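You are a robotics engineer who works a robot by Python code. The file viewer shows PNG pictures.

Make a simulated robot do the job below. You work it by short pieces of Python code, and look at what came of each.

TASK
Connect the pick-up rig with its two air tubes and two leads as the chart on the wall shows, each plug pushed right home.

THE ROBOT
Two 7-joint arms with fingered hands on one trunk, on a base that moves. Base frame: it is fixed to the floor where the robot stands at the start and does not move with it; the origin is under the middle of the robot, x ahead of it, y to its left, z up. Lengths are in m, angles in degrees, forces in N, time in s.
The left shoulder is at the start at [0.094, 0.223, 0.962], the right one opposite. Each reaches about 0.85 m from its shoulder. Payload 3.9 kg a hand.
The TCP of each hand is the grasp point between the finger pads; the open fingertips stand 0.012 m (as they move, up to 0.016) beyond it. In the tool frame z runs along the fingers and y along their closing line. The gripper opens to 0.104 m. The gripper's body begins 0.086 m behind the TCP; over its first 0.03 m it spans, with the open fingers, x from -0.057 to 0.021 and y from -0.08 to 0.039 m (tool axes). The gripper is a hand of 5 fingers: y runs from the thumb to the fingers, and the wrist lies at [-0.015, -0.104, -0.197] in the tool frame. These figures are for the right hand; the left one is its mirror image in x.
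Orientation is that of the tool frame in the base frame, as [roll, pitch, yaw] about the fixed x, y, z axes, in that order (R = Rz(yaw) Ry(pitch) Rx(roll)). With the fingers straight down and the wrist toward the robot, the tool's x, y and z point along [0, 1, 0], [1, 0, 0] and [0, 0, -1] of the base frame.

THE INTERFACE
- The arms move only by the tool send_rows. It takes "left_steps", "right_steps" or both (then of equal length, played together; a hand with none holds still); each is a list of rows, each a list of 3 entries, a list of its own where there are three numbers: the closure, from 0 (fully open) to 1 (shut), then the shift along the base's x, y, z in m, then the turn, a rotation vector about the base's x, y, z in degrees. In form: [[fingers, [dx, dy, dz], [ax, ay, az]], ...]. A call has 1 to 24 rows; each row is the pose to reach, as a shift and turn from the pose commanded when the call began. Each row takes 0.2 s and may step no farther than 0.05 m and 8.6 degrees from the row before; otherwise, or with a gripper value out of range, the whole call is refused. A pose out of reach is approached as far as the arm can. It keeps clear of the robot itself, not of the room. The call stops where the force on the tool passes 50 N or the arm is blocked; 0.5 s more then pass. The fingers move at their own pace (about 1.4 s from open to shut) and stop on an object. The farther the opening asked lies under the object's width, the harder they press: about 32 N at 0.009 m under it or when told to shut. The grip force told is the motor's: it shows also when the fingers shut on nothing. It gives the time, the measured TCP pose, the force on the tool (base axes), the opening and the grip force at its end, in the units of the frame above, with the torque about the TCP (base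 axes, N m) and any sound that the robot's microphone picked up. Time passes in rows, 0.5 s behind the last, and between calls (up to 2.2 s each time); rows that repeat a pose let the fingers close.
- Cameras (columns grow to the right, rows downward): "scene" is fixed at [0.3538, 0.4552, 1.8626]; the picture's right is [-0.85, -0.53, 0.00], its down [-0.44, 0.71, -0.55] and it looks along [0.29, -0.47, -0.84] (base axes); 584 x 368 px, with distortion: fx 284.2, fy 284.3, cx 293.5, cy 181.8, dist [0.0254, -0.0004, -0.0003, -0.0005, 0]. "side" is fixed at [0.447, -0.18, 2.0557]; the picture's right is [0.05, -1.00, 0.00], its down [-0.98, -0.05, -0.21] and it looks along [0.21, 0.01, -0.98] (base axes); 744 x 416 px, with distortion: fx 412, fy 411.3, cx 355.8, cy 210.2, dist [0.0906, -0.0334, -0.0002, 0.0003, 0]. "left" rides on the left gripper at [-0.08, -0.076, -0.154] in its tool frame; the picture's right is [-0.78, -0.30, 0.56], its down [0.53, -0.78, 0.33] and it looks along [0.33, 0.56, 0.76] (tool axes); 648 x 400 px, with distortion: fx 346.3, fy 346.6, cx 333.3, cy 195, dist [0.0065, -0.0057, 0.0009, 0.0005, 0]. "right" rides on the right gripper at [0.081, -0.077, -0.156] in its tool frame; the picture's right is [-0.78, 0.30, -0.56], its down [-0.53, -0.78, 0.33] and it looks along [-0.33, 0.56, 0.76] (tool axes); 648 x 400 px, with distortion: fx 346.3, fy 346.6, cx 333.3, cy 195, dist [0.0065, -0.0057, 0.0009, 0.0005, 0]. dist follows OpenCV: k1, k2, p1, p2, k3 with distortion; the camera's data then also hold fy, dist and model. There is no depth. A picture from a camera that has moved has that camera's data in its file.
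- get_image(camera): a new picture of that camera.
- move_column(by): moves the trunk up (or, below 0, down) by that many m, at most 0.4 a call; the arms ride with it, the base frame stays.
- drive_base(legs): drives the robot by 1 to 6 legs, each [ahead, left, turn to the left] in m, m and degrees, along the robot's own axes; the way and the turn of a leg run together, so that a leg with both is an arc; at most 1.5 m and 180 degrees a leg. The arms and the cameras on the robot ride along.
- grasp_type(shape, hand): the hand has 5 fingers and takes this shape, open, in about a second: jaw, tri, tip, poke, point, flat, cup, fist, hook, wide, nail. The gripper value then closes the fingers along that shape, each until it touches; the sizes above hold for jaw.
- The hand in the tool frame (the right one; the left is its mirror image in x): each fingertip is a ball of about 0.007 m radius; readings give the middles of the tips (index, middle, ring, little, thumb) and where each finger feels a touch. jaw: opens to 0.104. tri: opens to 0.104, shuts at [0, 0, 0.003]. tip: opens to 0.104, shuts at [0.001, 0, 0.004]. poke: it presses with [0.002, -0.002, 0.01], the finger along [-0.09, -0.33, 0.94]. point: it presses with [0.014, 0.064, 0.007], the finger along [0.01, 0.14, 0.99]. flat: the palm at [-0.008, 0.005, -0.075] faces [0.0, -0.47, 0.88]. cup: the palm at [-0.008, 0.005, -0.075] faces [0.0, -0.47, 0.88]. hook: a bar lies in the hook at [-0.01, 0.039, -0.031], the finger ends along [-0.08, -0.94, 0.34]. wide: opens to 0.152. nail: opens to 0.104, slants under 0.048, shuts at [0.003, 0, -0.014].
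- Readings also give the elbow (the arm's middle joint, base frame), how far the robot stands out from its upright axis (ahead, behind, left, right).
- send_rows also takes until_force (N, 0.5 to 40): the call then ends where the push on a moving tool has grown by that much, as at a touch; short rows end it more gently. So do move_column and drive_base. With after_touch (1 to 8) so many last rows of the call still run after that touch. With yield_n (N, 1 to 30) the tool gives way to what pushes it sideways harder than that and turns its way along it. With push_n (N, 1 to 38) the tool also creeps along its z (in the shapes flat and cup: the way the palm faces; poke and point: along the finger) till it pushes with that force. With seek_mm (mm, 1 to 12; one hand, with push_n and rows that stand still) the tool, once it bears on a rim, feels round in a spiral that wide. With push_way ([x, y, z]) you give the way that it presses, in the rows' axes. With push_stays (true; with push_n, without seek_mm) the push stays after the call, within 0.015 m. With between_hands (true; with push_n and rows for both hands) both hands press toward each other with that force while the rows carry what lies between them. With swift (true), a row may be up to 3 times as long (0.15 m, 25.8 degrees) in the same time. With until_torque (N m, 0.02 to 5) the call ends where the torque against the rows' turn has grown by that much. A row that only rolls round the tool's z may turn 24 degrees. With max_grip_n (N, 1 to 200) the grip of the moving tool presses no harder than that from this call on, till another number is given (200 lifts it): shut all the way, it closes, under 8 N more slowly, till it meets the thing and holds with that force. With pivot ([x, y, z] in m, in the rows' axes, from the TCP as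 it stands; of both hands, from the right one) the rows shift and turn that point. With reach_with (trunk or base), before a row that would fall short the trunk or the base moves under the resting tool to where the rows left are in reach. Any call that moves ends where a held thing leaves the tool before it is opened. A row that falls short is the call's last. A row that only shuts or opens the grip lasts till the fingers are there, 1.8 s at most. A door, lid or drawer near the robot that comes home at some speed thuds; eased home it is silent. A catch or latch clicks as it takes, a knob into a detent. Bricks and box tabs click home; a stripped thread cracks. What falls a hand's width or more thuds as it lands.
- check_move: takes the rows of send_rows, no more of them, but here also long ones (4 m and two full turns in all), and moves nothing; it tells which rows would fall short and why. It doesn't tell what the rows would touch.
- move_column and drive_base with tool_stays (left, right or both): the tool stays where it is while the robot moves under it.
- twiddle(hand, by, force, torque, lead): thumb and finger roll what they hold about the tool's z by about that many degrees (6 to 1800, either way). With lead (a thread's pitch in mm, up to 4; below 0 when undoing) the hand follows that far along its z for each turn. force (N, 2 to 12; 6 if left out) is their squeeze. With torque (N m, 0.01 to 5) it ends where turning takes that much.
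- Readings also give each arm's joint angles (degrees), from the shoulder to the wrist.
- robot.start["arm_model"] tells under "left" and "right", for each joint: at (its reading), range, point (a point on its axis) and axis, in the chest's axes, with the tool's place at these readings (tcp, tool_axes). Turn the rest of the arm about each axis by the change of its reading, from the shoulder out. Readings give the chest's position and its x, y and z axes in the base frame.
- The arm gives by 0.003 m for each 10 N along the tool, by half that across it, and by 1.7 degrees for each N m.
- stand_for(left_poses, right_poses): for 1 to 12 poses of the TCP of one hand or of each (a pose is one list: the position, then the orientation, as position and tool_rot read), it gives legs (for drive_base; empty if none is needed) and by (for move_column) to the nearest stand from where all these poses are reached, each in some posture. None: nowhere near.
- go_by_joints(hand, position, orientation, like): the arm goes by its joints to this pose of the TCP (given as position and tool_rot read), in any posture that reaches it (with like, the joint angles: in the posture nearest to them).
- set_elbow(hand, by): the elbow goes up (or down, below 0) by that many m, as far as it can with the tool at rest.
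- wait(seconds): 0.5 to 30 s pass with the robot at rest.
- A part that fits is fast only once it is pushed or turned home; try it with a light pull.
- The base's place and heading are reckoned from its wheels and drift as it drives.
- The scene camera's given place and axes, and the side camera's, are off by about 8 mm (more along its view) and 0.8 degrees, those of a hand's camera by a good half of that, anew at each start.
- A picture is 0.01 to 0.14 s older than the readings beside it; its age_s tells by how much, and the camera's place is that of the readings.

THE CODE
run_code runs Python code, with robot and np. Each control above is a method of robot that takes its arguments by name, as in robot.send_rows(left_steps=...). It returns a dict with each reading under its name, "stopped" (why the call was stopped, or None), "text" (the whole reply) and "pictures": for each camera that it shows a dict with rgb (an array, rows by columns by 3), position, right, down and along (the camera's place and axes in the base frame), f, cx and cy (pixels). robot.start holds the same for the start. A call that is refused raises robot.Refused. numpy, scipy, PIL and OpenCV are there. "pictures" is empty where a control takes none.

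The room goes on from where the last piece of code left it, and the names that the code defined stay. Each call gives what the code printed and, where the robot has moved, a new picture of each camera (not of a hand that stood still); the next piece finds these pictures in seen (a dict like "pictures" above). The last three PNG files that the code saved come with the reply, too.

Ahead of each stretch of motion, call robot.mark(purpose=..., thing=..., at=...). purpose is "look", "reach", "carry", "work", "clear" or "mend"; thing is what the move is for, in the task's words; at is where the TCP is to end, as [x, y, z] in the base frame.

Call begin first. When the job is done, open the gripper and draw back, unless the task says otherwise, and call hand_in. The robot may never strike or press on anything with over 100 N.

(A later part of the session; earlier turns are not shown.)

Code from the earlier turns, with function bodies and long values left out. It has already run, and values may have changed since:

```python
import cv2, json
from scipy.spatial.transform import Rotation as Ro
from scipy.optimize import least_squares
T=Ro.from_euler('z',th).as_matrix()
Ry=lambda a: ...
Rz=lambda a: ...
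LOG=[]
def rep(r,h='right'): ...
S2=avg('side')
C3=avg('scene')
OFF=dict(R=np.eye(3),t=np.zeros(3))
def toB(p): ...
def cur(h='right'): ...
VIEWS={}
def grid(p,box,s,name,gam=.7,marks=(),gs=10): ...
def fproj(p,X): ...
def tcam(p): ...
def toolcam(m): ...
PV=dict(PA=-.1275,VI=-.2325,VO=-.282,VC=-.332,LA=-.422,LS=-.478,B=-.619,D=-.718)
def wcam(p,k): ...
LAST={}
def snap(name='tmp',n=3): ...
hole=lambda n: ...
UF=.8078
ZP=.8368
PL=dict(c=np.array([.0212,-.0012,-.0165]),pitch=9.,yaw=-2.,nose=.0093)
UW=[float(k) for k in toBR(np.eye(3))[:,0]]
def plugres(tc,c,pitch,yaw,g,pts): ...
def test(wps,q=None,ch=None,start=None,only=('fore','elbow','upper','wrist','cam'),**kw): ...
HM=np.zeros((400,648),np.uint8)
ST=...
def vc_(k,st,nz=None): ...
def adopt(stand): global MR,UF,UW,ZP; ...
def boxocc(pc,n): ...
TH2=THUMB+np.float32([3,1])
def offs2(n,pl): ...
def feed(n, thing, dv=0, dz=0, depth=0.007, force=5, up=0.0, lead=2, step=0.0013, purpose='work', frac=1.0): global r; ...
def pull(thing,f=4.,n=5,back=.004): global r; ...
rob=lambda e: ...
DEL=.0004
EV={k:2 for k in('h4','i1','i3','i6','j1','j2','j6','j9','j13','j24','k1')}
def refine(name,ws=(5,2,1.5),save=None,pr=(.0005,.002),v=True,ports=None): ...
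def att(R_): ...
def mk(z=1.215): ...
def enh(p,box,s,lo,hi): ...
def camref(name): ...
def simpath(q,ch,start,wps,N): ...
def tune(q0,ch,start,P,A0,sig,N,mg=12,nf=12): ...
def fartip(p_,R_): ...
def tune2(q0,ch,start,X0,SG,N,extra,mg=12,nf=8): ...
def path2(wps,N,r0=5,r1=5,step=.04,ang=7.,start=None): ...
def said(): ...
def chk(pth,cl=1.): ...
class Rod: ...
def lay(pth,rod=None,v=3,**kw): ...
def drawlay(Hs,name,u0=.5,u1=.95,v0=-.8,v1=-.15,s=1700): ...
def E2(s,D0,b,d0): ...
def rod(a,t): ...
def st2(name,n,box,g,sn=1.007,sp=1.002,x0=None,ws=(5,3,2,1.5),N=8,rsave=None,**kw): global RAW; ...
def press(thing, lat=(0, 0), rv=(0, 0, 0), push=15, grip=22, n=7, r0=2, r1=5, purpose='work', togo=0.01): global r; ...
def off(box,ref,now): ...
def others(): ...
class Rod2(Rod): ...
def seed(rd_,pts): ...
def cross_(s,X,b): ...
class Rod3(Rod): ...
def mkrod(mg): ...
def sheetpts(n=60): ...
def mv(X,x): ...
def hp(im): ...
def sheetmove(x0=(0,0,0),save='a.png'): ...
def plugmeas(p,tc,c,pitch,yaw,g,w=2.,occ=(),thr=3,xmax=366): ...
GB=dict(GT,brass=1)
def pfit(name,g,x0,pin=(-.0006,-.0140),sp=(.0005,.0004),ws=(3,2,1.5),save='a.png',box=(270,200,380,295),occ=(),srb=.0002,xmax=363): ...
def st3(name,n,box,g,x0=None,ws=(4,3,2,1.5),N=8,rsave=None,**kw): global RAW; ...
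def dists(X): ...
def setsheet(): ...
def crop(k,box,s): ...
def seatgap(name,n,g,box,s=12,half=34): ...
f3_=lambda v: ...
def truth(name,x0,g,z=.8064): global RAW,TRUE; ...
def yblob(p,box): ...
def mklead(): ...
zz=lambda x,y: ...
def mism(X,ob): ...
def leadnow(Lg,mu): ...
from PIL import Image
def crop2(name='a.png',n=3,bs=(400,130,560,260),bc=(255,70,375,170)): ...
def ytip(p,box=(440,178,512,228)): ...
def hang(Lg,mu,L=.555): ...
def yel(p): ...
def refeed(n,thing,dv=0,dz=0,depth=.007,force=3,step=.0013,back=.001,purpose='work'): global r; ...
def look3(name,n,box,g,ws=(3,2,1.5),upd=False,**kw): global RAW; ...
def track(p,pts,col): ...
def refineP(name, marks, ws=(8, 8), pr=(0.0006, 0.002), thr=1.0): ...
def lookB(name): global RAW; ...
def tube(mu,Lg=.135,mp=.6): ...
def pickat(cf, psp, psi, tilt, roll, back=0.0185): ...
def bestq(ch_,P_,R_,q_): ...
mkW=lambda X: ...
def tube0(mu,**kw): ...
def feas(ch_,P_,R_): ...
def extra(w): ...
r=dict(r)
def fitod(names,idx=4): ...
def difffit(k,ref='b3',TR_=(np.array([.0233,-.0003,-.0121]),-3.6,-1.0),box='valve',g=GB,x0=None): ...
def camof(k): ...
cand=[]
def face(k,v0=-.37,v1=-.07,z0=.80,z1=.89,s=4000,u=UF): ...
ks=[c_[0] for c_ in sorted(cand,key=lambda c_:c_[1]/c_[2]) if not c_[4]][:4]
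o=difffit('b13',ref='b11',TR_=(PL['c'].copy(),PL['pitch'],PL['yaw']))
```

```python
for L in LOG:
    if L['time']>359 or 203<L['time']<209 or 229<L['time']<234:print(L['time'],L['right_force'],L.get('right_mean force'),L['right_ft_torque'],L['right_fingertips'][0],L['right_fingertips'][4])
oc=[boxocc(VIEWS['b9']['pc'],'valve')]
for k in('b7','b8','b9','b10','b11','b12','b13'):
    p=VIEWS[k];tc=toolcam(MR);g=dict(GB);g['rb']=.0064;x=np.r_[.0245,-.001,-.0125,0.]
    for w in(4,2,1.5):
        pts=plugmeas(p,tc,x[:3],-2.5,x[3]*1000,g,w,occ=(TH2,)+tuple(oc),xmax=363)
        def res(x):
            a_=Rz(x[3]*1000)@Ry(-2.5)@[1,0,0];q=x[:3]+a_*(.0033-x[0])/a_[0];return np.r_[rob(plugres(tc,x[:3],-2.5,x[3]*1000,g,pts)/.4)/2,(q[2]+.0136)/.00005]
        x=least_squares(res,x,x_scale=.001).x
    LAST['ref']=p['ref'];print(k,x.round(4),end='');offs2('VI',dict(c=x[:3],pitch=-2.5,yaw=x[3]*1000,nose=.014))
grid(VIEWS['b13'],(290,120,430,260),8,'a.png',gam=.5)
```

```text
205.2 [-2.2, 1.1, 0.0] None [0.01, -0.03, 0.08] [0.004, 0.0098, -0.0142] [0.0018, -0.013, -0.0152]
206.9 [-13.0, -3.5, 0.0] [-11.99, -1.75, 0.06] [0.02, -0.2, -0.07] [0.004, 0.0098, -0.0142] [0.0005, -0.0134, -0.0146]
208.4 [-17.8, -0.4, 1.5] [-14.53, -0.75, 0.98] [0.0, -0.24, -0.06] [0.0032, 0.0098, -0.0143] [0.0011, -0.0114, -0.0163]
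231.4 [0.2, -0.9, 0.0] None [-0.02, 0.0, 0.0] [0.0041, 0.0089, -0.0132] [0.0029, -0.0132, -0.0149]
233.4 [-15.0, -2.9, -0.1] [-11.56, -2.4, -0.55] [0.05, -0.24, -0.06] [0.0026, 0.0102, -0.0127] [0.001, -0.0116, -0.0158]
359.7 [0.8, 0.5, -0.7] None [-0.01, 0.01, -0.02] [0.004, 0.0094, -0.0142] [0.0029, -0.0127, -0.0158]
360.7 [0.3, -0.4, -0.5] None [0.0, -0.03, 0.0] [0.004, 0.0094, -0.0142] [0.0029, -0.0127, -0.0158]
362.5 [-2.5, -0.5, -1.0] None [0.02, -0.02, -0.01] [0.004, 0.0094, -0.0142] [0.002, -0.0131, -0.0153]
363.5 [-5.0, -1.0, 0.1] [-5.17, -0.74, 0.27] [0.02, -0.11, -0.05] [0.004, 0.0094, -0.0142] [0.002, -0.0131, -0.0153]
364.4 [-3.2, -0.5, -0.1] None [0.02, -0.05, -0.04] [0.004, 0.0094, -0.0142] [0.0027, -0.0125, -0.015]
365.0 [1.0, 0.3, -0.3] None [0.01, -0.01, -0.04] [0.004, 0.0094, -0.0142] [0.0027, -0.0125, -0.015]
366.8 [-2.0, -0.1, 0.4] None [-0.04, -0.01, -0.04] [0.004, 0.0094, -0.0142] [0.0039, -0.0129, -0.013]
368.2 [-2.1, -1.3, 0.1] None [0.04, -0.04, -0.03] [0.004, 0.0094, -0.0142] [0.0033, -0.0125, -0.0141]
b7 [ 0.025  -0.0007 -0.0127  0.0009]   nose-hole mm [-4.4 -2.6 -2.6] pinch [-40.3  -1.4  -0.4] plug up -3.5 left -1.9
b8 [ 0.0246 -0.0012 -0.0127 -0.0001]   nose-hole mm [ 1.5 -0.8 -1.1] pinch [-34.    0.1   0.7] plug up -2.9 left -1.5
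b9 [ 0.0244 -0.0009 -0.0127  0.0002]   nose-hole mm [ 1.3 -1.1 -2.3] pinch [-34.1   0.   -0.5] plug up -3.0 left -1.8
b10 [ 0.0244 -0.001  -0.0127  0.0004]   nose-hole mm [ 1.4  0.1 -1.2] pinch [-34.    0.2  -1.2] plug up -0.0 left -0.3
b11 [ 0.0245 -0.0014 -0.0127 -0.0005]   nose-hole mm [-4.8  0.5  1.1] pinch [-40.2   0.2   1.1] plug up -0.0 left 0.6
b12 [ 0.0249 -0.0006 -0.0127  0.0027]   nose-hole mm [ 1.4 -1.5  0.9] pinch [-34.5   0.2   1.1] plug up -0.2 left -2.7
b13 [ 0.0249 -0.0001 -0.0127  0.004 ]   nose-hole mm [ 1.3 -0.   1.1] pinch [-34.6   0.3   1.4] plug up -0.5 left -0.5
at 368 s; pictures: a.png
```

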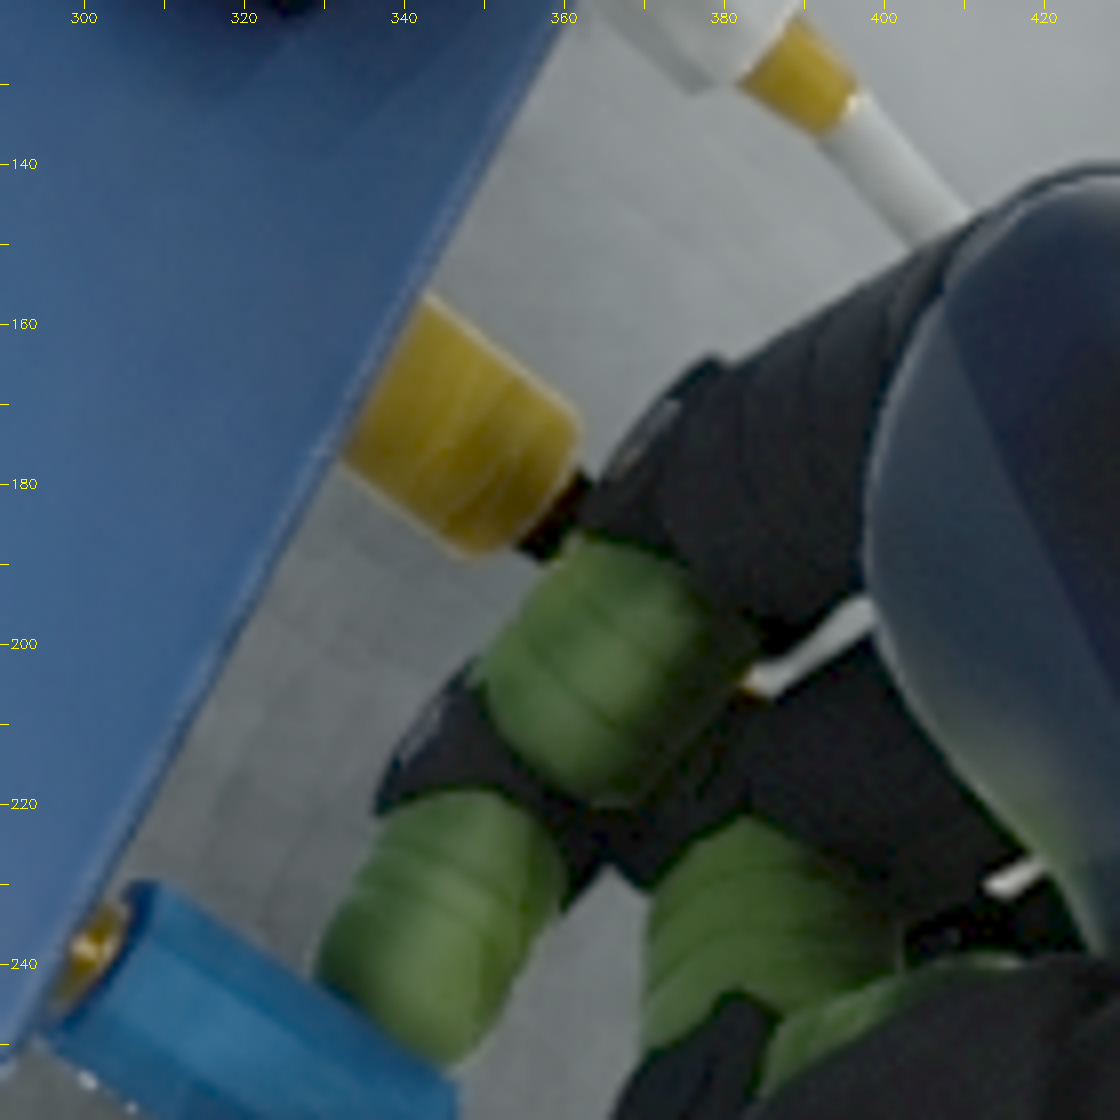

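```python
def sweep(thing,pts,n,push=1.6,grip=28):
    global r
    M=T@OFF['R'].T;pts=np.vstack([[0,0],pts]).astype(float);s=np.r_[0,np.cumsum(np.linalg.norm(np.diff(pts,axis=0),axis=1))];t=np.linspace(0,s[-1],n+1)[1:];p0=cur()[0]
    D=np.c_[np.zeros(n),np.interp(t,s,pts[:,0]),np.interp(t,s,pts[:,1])];D=np.vstack([D,D[-1:]])
    robot.mark(purpose='work',thing=thing,at=[float(x) for x in toB(p0+D[-1]+[.003,0,0]).round(4)])
    r=robot.send_rows(right_steps=[[1.,[float(k) for k in M@d],[0,0,0]] for d in D],push_n=push,push_way=UW,max_grip_n=grip);rep(r);print('   F table',(M.T@r['right_force']).round(1),'moved',((cur()[0]-p0)*1000).round(1));said()
def fixfit(k,n='VI',pitch=-2.5,oc=None,box='valve',x=(.0245,-.001,-.0125,.002)):
    p=VIEWS[k];tc=toolcam(MR);g=dict(GB);g['rb']=.0064;x=np.array(x);oc=(oc or [])+[boxocc(p['pc'],box)]
    for w in(5,3,2,1.5):
        pts=plugmeas(p,tc,x[:3],pitch,x[3]*1000,g,w,occ=(TH2,)+tuple(oc),xmax=363)
        def res(x):
            a_=Rz(x[3]*1000)@Ry(pitch)@[1,0,0];q=x[:3]+a_*(.0033-x[0])/a_[0];return np.r_[rob(plugres(tc,x[:3],pitch,x[3]*1000,g,pts)/.4)/2,(q[2]+.0136)/.00005]
        x=least_squares(res,x,x_scale=.001).x
    LAST['ref']=p['ref'];print(k,x.round(4),end='');o=dict(c=x[:3],pitch=pitch,yaw=x[3]*1000,nose=.014);offs2(n,o);return o
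PL.update(c=np.array([.0245,0,-.0125]),pitch=-2.,yaw=3.4)
sweep('blue tube',[(0,-.0022)],7)
look3('b14','VI','valve',GB,upd=False);fixfit('b14',oc=oc);
```

```text
t 370.1 stopped None | pos [0.7839, -0.1792, 0.8238] T [ 0.7707 -0.2295  0.8238] rot [-174.0, -2.5, 7.2] F [-1.4, 0.3, 0.6] w 0.0072 28.0 q [49.0, 103.4, -123.3, 123.0, -130.8, 58.4, 17.4] el [0.8157, -0.2134, 1.3026] chest [0.2916, -0.0504, 1.2724]
    right_touch : [[0.0032, 0.005, -0.0124], None, None, None, [0.002, -0.0079, -0.0136]]
    right joints allow a turn about the tool's z of : [200.0, -30.0]
   F table [-1.4  0.4  0.6] moved [-0.5 -1.1 -2.9]
    []
b14 TCP [ 0.7701 -0.2328  0.8249] vs readings [-0.9  1.1  1.1] sd [0.1 0.1 0.2] rot [-0.05 -0.09  0.15] [('p001', 17, -0.0), ('v010', 13, 0.4), ('v101', 15, 0.1), ('v111', 18, 0.2), ('v201', 20, 0.6), ('v211', 20, 0.1)] {}
b14 c [ 0.0245 -0.0005 -0.0137] pitch 0.1(0.9) yaw 2.6 rb 0.00637 at pinch [ 0.0033 -0.0014 -0.0136] tip [ 0.0385  0.0001 -0.0137] rms 0.34
   nose-hole mm [0.6 0.3 0.8] pinch [-34.8  -0.3  -0.7] plug up 2.4 left 0.8
   nose-hole mm [ 0.8 -0.2 -1. ] pinch [-34.7  -0.4  -1.1] plug up 0.2 left 0.2
b14 [ 0.0248  0.0001 -0.0127  0.0041]   nose-hole mm [ 1.1 -0.5 -0.9] pinch [-34.7  -0.2  -0.7] plug up -0.4 left -0.4
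at 370 s; pictures: scene, side, a.png
```

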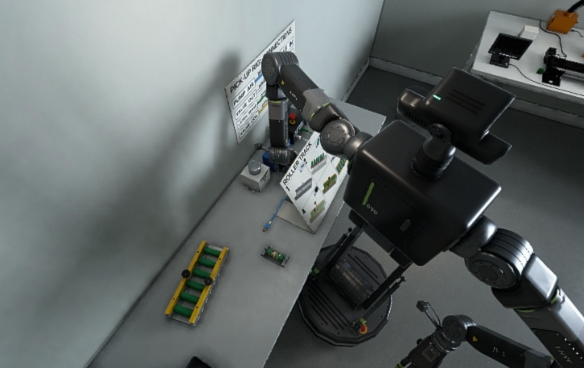

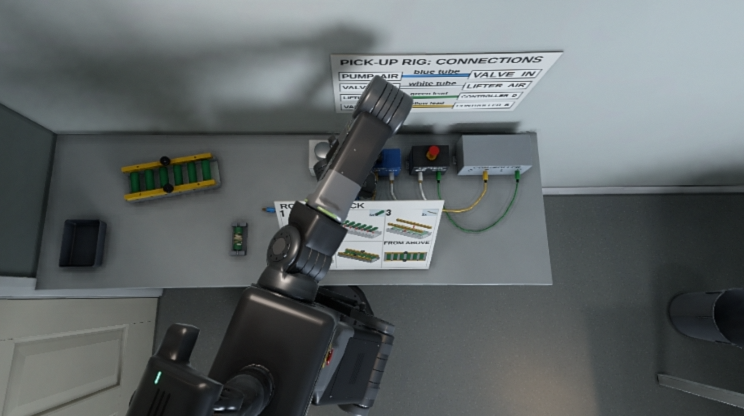

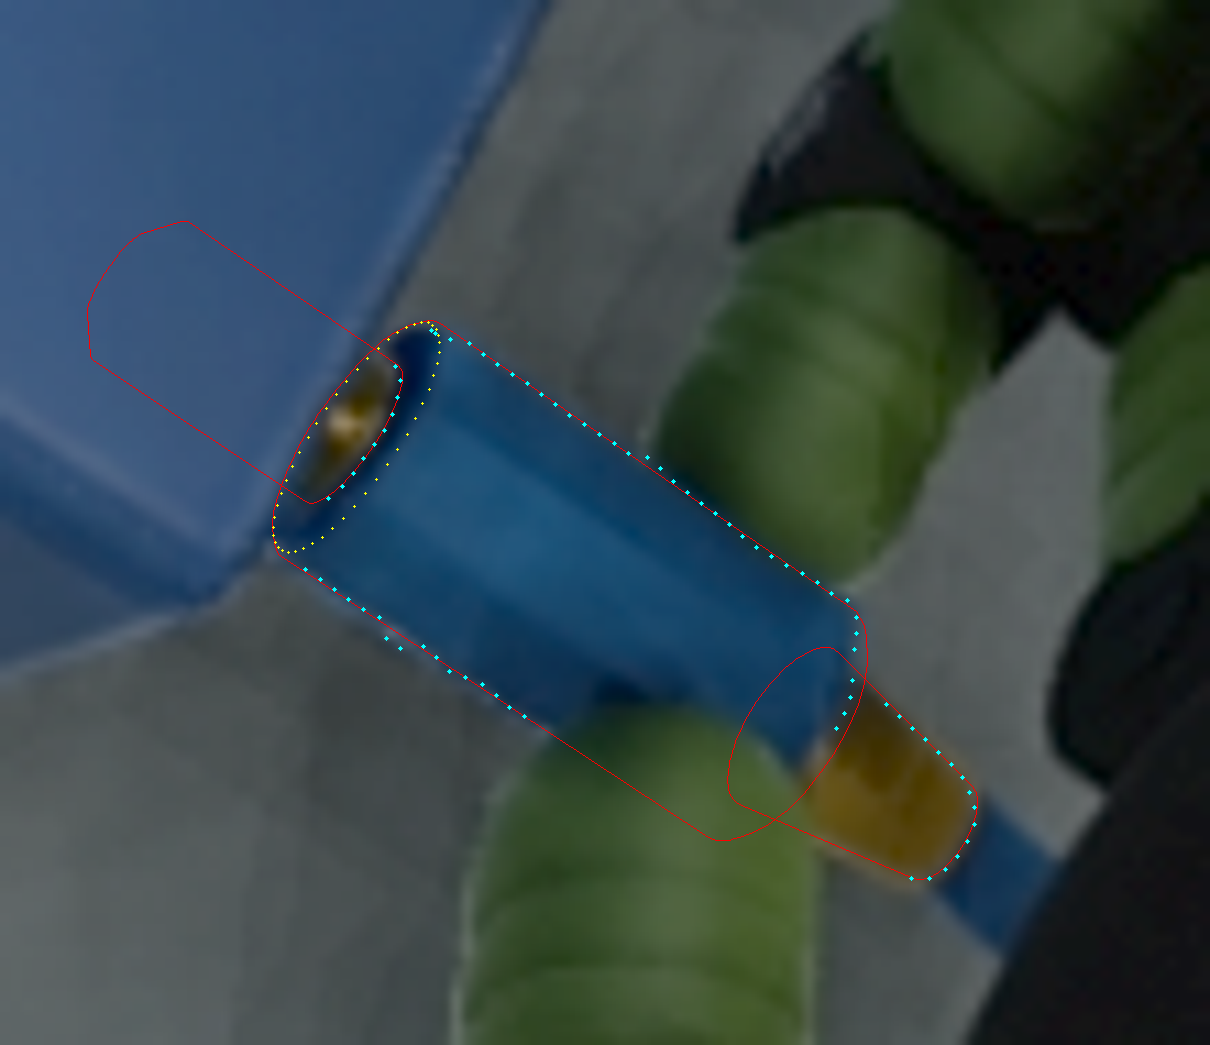

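```python
def ispic(x):return isinstance(x,dict) and 'rgb' in x
for k,v in list(globals().items()):
    try:
        if ispic(v):print('pic',k,v['rgb'].shape,np.round(v['position'],2))
        elif isinstance(v,dict) and k not in('VIEWS',) and any(ispic(x) for x in v.values()):print('dict',k,[(a,np.round(x['position'],2).tolist()) for a,x in v.items() if ispic(x)])
        elif isinstance(v,(list,tuple)) and any(ispic(x) for x in v):print('list',k,len(v))
    except Exception as e:pass
for n in('LA','PA','VO'):
    cand=[]
    for k,p in VIEWS.items():
        try:pc=camof(k)
        except Exception as e:continue
        h=hole(n);d=pc['position']-h;uv=fproj(pc,h)[0]
        if d[0]<-.005 and 0<uv[0]<648 and 0<uv[1]<400 and (h-pc['position'])@pc['along']>0:cand.append((k,float(np.linalg.norm(d).round(3)),float(round(-d[0]/np.linalg.norm(d),2)),uv.round(0).tolist(),bool(HM[int(uv[1]),int(uv[0])])))
    print(n,sorted(cand,key=lambda c_:c_[1]/c_[2])[:8])
```

```text
dict seen [('scene', [0.35, 0.46, 1.86]), ('right', [0.85, -0.11, 0.99]), ('left', [0.1, 0.1, 0.9]), ('side', [0.45, -0.18, 2.06])]
pic p (400, 648, 3) [ 0.85 -0.11  0.99]
pic S (416, 744, 3) [ 0.45 -0.18  2.06]
pic C (368, 584, 3) [0.35 0.46 1.86]
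pic L0 (400, 648, 3) [0.44 0.16 1.28]
pic R0 (400, 648, 3) [ 0.33 -0.07  1.23]
dict cams [('S', [0.45, -0.18, 2.06]), ('C', [0.35, 0.46, 1.86]), ('L', [0.44, 0.16, 1.28]), ('R', [0.33, -0.07, 1.23])]
dict cs [('S', [0.44, -0.18, 2.06]), ('C', [0.36, 0.45, 1.87]), ('L', [0.44, 0.16, 1.28]), ('R', [0.34, -0.06, 1.23])]
pic Sa (416, 744, 3) [ 0.44 -0.18  2.06]
pic L1 (400, 648, 3) [0.44 0.16 1.56]
pic C1 (368, 584, 3) [0.35 0.46 1.86]
pic S1 (416, 744, 3) [ 0.45 -0.18  2.06]
pic La (400, 648, 3) [0.44 0.16 1.56]
pic Ra (400, 648, 3) [ 0.34 -0.07  1.51]
pic Ca (368, 584, 3) [0.36 0.45 1.87]
pic S2 (416, 744, 3) [ 0.45 -0.18  2.06]
pic Sb (416, 744, 3) [ 0.44 -0.18  2.06]
pic Rr (400, 648, 3) [0.7  0.19 1.27]
pic S3 (416, 744, 3) [ 0.45 -0.18  2.06]
pic C3 (368, 584, 3) [0.35 0.46 1.86]
pic R3 (400, 648, 3) [0.7  0.19 1.27]
dict CAM [('S', [0.44, -0.18, 2.06]), ('C', [0.36, 0.45, 1.87]), ('L', [0.44, 0.16, 1.29]), ('R', [0.34, -0.07, 1.24]), ('L1', [0.44, 0.16, 1.57]), ('R1', [0.34, -0.07, 1.52]), ('g0', [0.7, 0.19, 1.28]), ('g1', [0.69, 0.19, 1.07]), ('g3', [0.7, 0.19, 0.98]), ('g2', [0.7, 0.2, 1.0]), ('h4', [0.79, -0.46, 1.08]), ('h2', [0.81, -0.55, 1.46])]
pic pc (400, 648, 3) [ 0.84 -0.18  1.  ]
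pic tc (400, 648, 3) [ 0.08 -0.08 -0.16]
pic S4 (416, 744, 3) [ 0.45 -0.18  2.06]
pic C4 (368, 584, 3) [0.35 0.46 1.86]
pic pa (400, 648, 3) [0.81 0.28 0.95]
pic pb (400, 648, 3) [0.81 0.28 0.95]
dict LAST [('p', [0.85, -0.11, 0.99])]
pic p2 (400, 648, 3) [0.81 0.32 0.95]
pic Sx (416, 744, 3) [ 0.43 -0.21  2.06]
pic Cx (368, 584, 3) [0.38 0.43 1.87]
pic vc (400, 648, 3) [ 0.81 -0.67  1.01]
pic pS (368, 584, 3) [0.35 0.46 1.86]
pic pC (416, 744, 3) [ 0.45 -0.18  2.06]
pic cS (416, 744, 3) [ 0.43 -0.21  2.06]
pic cC (368, 584, 3) [0.38 0.43 1.87]
pic ps (416, 744, 3) [ 0.45 -0.18  2.06]
pic pc3 (400, 648, 3) [0.63 0.16 1.09]
pic pC2 (416, 744, 3) [ 0.45 -0.18  2.06]
pic pS2 (368, 584, 3) [0.35 0.46 1.86]
pic pcn (368, 584, 3) [0.35 0.46 1.86]
LA [('j1', 0.246, 0.32, [85.0, 295.0], False), ('h4', 0.26, 0.18, [106.0, 264.0], False), ('p2', 0.654, 0.27, [587.0, 205.0], False), ('p3', 0.654, 0.27, [587.0, 205.0], False), ('h3', 0.652, 0.1, [255.0, 339.0], False), ('y5', 0.628, 0.09, [397.0, 232.0], True), ('h1', 0.647, 0.06, [233.0, 319.0], False), ('h2', 0.647, 0.06, [233.0, 318.0], False)]
PA [('p2', 0.418, 0.42, [448.0, 162.0], True), ('p3', 0.418, 0.42, [448.0, 162.0], True), ('m3', 0.331, 0.31, [585.0, 325.0], True), ('g3', 0.323, 0.29, [580.0, 336.0], True), ('g4', 0.327, 0.29, [583.0, 335.0], True), ('g2', 0.333, 0.28, [557.0, 339.0], True), ('m1', 0.414, 0.31, [643.0, 387.0], True), ('g1', 0.372, 0.27, [487.0, 356.0], True)]
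VO [('p3', 0.578, 0.31, [554.0, 194.0], False), ('p2', 0.578, 0.3, [554.0, 194.0], False), ('g5', 0.687, 0.1, [532.0, 390.0], True), ('y5', 0.638, 0.09, [358.0, 260.0], True), ('h3', 0.688, 0.09, [213.0, 369.0], False), ('p1', 0.546, 0.06, [493.0, 100.0], False), ('n11', 0.612, 0.05, [633.0, 277.0], True), ('n12', 0.757, 0.06, [600.0, 332.0], True)]
at 370 s; pictures: none, as the robot has not moved
```

```python
VIEWS['_S2']=dict(S2,pc=wcam(S2,'S'));VIEWS['_C']=dict(C3,pc=wcam(C3,'C'))
a=np.vstack([face('j1',-.66,-.36),face('h4',-.66,-.36)]);Image.fromarray(a).save('a.png')
b=np.vstack([face('p3'),face('_S2'),face('_C'),face('g0')]);Image.fromarray(b).save('b.png')
grid(VIEWS['p3'],(420,120,648,260),7,'c.png',gam=.6)
```

```text
at 370 s; pictures: a.png, b.png, c.png
```

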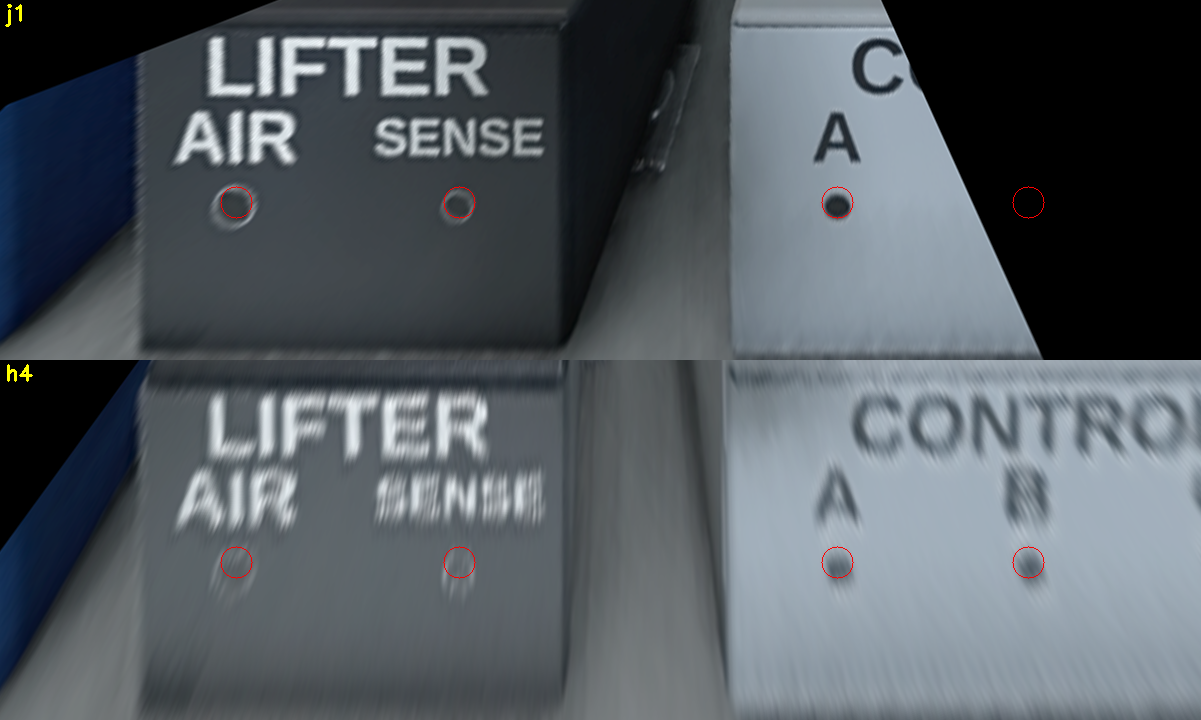

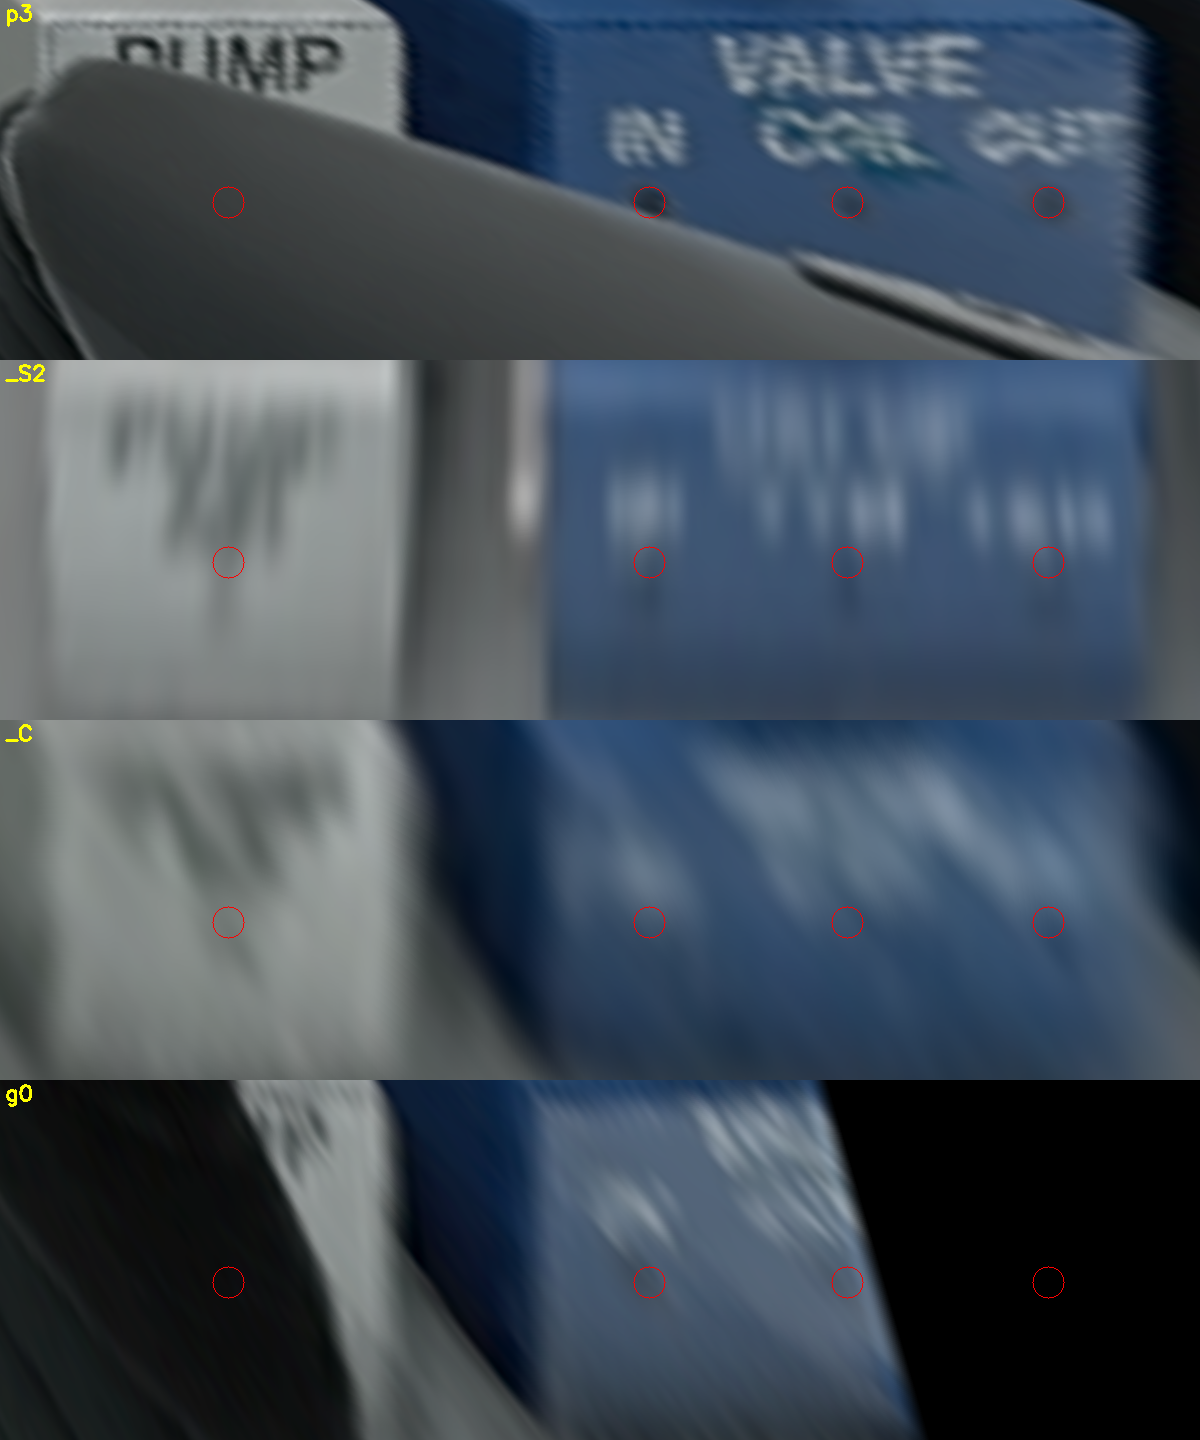

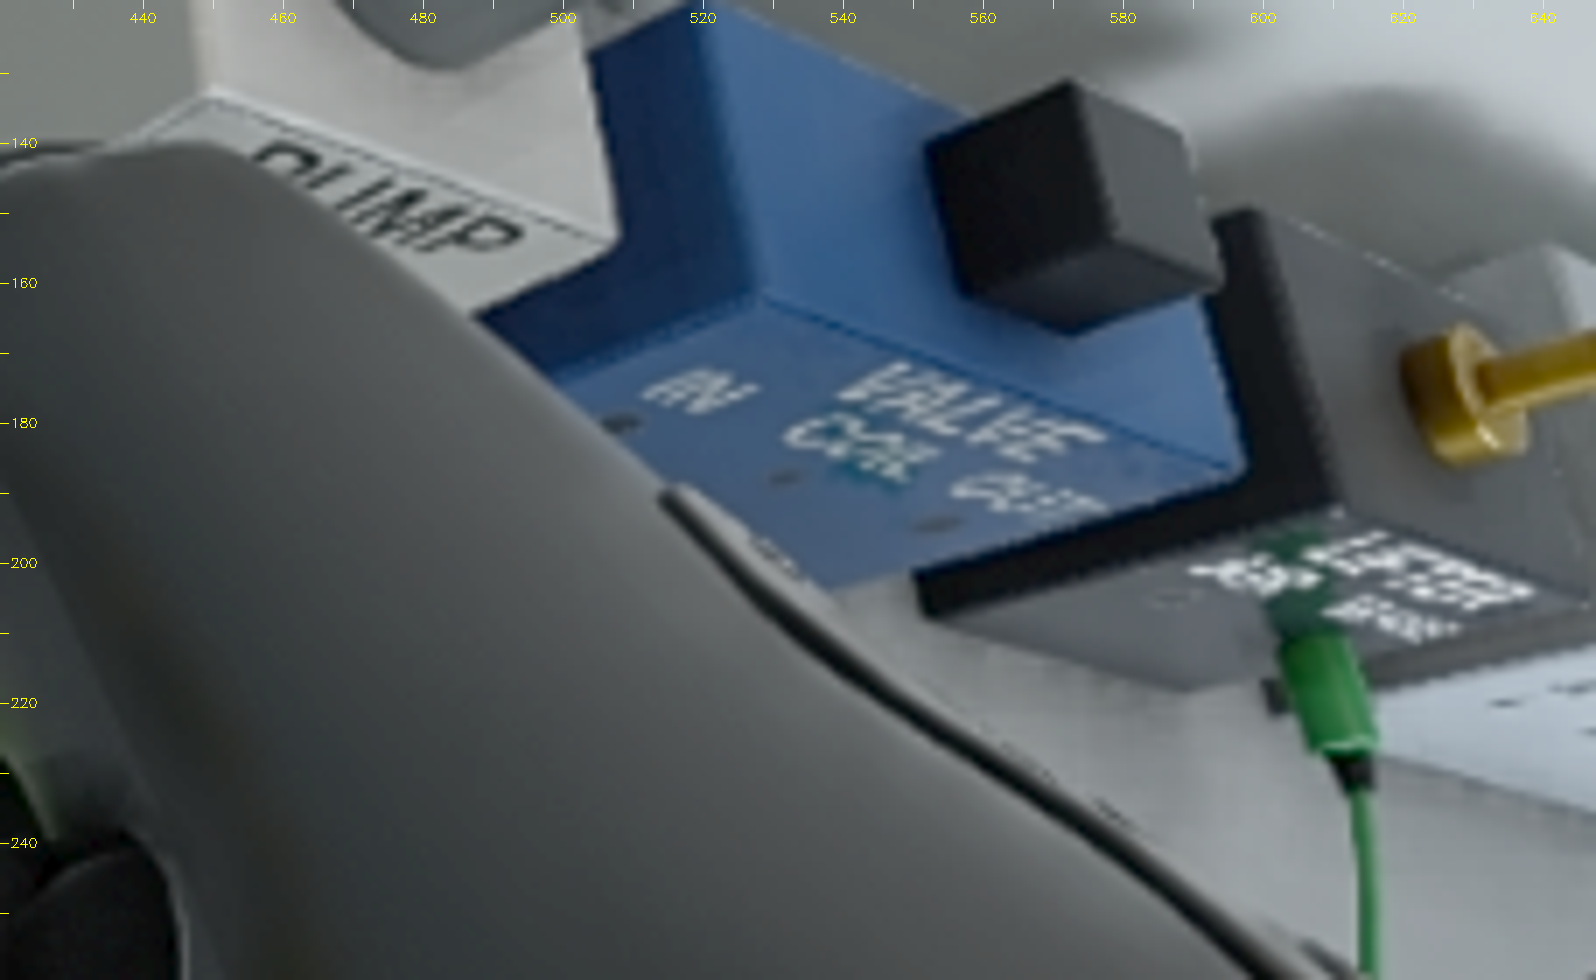

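```python
def sweep2(thing,lat,rv,n,push=1.6,grip=28):
    global r
    P_,R_=LAST['ref'];pin=R_@np.array([.003,-.001,-.0136]);M=T@OFF['R'].T;rv=np.radians(rv);rw=[];p0=cur()[0]
    for t in list(np.arange(1,n+1)/n)+[1.]:
        Q=Ro.from_rotvec(rv*t).as_matrix();rw.append([1.,[float(x) for x in M@(pin-Q@pin+np.r_[0,lat]*t)],[float(x) for x in np.degrees(M@rv*t)]])
    Pe=P_+pin-Q@pin+np.r_[0,lat];test([(Pe,Q@R_)]);robot.mark(purpose='work',thing=thing,at=[float(x) for x in toB(Pe+[.003,0,0]).round(4)])
    r=robot.send_rows(right_steps=rw,push_n=push,push_way=UW,max_grip_n=grip);rep(r);print('   F table',(M.T@r['right_force']).round(1),'moved',((cur()[0]-p0)*1000).round(1));said()
LAST['ref']=VIEWS['b14']['ref'];P_,R_=LAST['ref'];Q=Ro.from_rotvec(np.radians([0,-4,2.])).as_matrix();test([(P_,Q@R_)]);print(att(Q@R_))
```

```text
rows 2 q [  47.  102. -124.  125. -138.   61.   25.] el [ 0.8  -0.27  1.3 ] (0.021, 'wrist', 'sheet') (0.018, 'hand', 'valve') miss 0.000
[5, 7, 6]
at 370 s; pictures: none, as the robot has not moved
```

```python
import inspect
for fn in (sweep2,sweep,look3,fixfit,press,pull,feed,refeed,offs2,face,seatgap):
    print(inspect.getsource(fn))
print(LAST.keys()); print(PL)
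```

```text
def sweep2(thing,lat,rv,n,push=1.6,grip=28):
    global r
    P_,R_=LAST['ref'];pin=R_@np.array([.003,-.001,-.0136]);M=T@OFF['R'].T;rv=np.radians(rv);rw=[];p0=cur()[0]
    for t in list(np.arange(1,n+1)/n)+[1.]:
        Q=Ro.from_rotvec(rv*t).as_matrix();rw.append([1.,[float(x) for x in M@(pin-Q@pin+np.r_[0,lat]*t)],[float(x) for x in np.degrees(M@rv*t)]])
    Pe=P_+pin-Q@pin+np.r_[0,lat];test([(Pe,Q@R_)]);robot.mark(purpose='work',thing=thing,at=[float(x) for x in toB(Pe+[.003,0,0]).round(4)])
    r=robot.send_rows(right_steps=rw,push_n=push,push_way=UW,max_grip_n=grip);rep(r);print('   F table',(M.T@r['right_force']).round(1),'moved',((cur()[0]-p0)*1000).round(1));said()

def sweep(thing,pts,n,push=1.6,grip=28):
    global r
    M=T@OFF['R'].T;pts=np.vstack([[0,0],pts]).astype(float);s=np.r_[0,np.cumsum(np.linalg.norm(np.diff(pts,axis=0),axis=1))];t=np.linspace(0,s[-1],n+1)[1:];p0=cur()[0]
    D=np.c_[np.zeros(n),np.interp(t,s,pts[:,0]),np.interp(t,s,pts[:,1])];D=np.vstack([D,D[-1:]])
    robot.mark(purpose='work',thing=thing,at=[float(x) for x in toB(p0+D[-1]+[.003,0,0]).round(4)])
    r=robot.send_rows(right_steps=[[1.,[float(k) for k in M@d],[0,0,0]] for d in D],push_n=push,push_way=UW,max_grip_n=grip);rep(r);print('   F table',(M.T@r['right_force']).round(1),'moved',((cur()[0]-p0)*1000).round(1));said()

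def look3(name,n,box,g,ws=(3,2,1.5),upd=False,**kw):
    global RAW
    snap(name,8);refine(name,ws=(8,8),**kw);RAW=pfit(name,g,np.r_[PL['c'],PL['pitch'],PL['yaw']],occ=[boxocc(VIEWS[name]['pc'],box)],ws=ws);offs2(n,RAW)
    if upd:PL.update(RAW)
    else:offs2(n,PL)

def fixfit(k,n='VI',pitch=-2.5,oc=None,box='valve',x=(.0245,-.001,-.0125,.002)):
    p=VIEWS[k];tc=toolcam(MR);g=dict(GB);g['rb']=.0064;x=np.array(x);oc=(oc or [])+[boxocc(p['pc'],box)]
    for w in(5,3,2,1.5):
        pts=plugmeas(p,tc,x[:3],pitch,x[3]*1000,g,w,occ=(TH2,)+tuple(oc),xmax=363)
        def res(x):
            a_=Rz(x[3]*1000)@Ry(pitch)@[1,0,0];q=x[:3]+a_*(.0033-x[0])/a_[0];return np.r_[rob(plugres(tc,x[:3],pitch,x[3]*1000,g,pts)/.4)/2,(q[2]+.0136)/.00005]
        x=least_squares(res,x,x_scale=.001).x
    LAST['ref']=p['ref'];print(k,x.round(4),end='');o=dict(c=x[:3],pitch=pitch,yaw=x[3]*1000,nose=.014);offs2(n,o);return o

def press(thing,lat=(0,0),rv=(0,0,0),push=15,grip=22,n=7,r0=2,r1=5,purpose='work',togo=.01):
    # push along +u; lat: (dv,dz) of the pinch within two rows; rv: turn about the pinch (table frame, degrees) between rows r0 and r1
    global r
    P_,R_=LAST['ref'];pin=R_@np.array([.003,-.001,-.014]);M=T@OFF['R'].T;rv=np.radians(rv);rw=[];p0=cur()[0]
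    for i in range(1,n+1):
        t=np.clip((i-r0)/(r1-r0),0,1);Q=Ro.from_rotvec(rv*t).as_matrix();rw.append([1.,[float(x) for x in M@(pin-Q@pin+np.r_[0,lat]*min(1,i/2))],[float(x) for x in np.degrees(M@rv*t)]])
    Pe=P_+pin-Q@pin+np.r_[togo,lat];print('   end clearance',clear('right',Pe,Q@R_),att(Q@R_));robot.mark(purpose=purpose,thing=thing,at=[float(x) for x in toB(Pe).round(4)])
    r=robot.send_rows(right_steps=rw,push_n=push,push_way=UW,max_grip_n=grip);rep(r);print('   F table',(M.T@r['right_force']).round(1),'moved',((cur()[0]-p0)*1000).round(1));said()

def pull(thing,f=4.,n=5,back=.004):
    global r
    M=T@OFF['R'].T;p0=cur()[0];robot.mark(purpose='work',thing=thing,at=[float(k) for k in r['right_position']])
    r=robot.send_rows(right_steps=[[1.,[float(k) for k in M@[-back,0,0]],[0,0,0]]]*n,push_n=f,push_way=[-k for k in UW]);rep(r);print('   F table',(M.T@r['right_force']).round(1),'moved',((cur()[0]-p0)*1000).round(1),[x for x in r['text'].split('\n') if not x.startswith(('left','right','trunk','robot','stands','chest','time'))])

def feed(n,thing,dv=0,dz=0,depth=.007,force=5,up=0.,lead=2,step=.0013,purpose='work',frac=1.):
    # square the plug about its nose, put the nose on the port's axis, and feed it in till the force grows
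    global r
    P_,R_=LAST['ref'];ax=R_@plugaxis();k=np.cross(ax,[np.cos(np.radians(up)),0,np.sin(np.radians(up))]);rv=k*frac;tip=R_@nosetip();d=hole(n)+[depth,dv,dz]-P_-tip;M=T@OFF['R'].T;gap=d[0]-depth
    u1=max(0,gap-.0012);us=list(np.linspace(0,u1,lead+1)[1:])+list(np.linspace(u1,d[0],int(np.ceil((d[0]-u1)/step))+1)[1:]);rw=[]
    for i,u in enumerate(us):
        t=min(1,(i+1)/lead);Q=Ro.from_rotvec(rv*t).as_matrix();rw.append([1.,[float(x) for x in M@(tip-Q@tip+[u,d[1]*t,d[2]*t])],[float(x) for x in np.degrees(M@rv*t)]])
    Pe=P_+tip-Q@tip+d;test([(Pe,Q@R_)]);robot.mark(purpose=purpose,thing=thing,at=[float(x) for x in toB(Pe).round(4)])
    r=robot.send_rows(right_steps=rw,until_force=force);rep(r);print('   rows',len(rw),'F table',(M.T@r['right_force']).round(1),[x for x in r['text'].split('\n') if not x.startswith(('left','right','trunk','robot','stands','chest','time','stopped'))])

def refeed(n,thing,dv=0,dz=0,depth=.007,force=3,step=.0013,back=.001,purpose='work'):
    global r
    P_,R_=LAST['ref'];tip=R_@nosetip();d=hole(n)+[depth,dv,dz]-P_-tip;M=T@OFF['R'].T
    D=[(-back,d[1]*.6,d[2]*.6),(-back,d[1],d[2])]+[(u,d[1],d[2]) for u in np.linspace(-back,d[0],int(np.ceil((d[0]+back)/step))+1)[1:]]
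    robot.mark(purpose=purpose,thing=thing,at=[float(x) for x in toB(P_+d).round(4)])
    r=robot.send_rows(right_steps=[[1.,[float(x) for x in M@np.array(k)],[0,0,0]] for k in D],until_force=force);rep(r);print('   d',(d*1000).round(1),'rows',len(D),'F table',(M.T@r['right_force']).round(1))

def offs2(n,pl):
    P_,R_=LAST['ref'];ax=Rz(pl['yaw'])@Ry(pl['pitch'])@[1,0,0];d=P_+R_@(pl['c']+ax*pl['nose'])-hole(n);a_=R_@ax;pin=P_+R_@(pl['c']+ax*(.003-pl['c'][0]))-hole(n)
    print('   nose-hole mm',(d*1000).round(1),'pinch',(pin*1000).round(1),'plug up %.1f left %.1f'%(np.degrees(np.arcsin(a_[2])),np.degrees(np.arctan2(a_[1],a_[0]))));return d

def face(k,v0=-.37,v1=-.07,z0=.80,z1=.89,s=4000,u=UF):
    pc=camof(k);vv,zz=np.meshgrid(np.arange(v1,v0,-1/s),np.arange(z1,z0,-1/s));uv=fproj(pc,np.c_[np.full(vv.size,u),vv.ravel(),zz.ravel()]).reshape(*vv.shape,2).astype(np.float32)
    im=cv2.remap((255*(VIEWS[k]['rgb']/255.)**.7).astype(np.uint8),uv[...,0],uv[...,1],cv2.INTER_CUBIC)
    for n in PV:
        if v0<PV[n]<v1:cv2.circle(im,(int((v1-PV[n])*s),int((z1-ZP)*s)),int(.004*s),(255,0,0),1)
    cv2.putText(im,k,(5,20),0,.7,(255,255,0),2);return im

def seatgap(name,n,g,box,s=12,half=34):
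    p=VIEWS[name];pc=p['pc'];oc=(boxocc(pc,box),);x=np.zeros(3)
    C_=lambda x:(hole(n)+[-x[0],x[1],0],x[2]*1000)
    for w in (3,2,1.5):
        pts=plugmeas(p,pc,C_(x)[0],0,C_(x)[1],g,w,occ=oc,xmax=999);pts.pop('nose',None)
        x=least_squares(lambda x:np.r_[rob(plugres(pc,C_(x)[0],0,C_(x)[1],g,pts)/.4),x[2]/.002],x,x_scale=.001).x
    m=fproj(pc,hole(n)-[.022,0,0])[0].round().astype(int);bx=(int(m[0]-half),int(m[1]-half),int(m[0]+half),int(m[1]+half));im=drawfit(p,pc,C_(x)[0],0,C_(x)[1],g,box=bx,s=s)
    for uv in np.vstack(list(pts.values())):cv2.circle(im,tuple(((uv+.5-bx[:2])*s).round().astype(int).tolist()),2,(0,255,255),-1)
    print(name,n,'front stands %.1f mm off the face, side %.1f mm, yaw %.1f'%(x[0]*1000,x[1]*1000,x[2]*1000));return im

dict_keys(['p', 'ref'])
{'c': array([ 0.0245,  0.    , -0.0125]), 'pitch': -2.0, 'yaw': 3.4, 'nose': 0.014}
at 370 s; pictures: none, as the robot has not moved
```

```python
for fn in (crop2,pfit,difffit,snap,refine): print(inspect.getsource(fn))
crop2('b14')
print(cur())
```

```text
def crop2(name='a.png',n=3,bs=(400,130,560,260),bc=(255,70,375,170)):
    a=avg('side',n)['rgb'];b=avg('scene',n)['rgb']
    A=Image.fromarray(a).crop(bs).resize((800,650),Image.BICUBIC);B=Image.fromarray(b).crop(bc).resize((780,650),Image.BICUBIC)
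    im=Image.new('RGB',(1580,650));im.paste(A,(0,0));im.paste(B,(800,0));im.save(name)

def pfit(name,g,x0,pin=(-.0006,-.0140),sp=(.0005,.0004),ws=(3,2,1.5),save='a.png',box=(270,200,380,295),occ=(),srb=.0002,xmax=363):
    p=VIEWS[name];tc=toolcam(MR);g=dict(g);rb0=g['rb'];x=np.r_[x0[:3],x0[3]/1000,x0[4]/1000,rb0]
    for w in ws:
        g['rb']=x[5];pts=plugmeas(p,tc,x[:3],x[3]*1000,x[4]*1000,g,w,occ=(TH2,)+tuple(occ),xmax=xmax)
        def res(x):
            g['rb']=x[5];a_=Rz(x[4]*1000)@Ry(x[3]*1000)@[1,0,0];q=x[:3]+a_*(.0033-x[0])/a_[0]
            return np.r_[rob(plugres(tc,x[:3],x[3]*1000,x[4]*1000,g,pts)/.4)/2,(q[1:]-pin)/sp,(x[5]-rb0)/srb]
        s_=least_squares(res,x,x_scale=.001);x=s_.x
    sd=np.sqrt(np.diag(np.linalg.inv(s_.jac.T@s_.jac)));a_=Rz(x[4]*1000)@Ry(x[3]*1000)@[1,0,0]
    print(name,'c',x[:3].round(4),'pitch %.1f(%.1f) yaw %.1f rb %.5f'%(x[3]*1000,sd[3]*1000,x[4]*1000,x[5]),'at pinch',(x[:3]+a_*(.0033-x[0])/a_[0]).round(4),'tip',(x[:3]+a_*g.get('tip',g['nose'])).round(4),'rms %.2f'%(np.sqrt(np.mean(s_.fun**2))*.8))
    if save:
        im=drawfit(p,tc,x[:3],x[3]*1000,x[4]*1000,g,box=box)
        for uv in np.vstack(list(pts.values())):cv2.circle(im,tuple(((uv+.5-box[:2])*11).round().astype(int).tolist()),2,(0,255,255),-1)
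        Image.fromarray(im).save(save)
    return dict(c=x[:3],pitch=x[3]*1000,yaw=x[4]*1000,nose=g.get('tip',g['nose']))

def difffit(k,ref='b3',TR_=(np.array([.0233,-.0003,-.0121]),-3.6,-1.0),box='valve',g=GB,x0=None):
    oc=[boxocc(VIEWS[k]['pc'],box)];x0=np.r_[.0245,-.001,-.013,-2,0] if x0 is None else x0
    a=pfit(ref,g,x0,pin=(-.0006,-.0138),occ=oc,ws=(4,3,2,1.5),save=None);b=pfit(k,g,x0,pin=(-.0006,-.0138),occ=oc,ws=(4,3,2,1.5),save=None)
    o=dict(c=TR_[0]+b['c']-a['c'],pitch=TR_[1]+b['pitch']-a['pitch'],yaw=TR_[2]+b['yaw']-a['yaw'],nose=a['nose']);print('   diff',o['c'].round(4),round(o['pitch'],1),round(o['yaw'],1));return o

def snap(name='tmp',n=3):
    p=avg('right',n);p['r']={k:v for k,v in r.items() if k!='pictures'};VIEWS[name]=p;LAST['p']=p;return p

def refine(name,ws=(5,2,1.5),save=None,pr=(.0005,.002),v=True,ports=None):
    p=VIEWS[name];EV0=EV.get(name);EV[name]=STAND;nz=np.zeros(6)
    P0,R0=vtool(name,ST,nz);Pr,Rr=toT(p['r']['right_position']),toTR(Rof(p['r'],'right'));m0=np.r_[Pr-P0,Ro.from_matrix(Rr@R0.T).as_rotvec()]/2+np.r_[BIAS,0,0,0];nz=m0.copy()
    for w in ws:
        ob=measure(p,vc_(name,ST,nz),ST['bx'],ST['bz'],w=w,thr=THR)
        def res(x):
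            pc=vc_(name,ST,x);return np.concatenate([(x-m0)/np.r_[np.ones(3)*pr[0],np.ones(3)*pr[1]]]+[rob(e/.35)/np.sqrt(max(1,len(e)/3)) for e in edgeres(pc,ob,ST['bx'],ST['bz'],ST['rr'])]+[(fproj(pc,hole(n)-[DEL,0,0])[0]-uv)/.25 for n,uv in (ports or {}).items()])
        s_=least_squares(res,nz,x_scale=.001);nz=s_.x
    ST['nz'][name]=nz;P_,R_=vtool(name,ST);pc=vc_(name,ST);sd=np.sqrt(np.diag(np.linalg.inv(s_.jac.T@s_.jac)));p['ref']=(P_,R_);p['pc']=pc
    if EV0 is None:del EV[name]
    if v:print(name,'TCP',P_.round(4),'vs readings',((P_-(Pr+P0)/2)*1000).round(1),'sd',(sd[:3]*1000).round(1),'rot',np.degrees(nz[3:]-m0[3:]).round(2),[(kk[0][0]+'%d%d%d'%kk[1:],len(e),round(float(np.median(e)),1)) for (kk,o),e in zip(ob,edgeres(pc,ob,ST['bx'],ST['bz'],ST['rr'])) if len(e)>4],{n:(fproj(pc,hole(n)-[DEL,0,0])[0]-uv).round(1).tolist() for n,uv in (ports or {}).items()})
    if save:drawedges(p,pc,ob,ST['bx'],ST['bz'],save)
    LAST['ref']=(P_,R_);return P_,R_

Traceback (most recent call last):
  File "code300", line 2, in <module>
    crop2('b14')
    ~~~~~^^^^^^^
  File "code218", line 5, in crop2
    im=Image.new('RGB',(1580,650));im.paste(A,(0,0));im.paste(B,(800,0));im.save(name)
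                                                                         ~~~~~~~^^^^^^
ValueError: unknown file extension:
at 370 s; pictures: none, as the robot has not moved
```

```python
p=VIEWS['b14'];Image.fromarray(p['rgb']).resize((1296,800),Image.BICUBIC).save('a.png')
Image.fromarray((255*(p['rgb']/255.)**.7).astype(np.uint8)).crop((260,190,390,300)).resize((1170,990),Image.BICUBIC).save('b.png')
print(cur())
```

```text
(array([ 0.771 , -0.2341,  0.8238]), array([[ 0.9974,  0.061 ,  0.0374],
       [ 0.0567, -0.9927,  0.1068],
       [ 0.0436, -0.1044, -0.9936]]))
at 370 s; pictures: a.png, b.png
```

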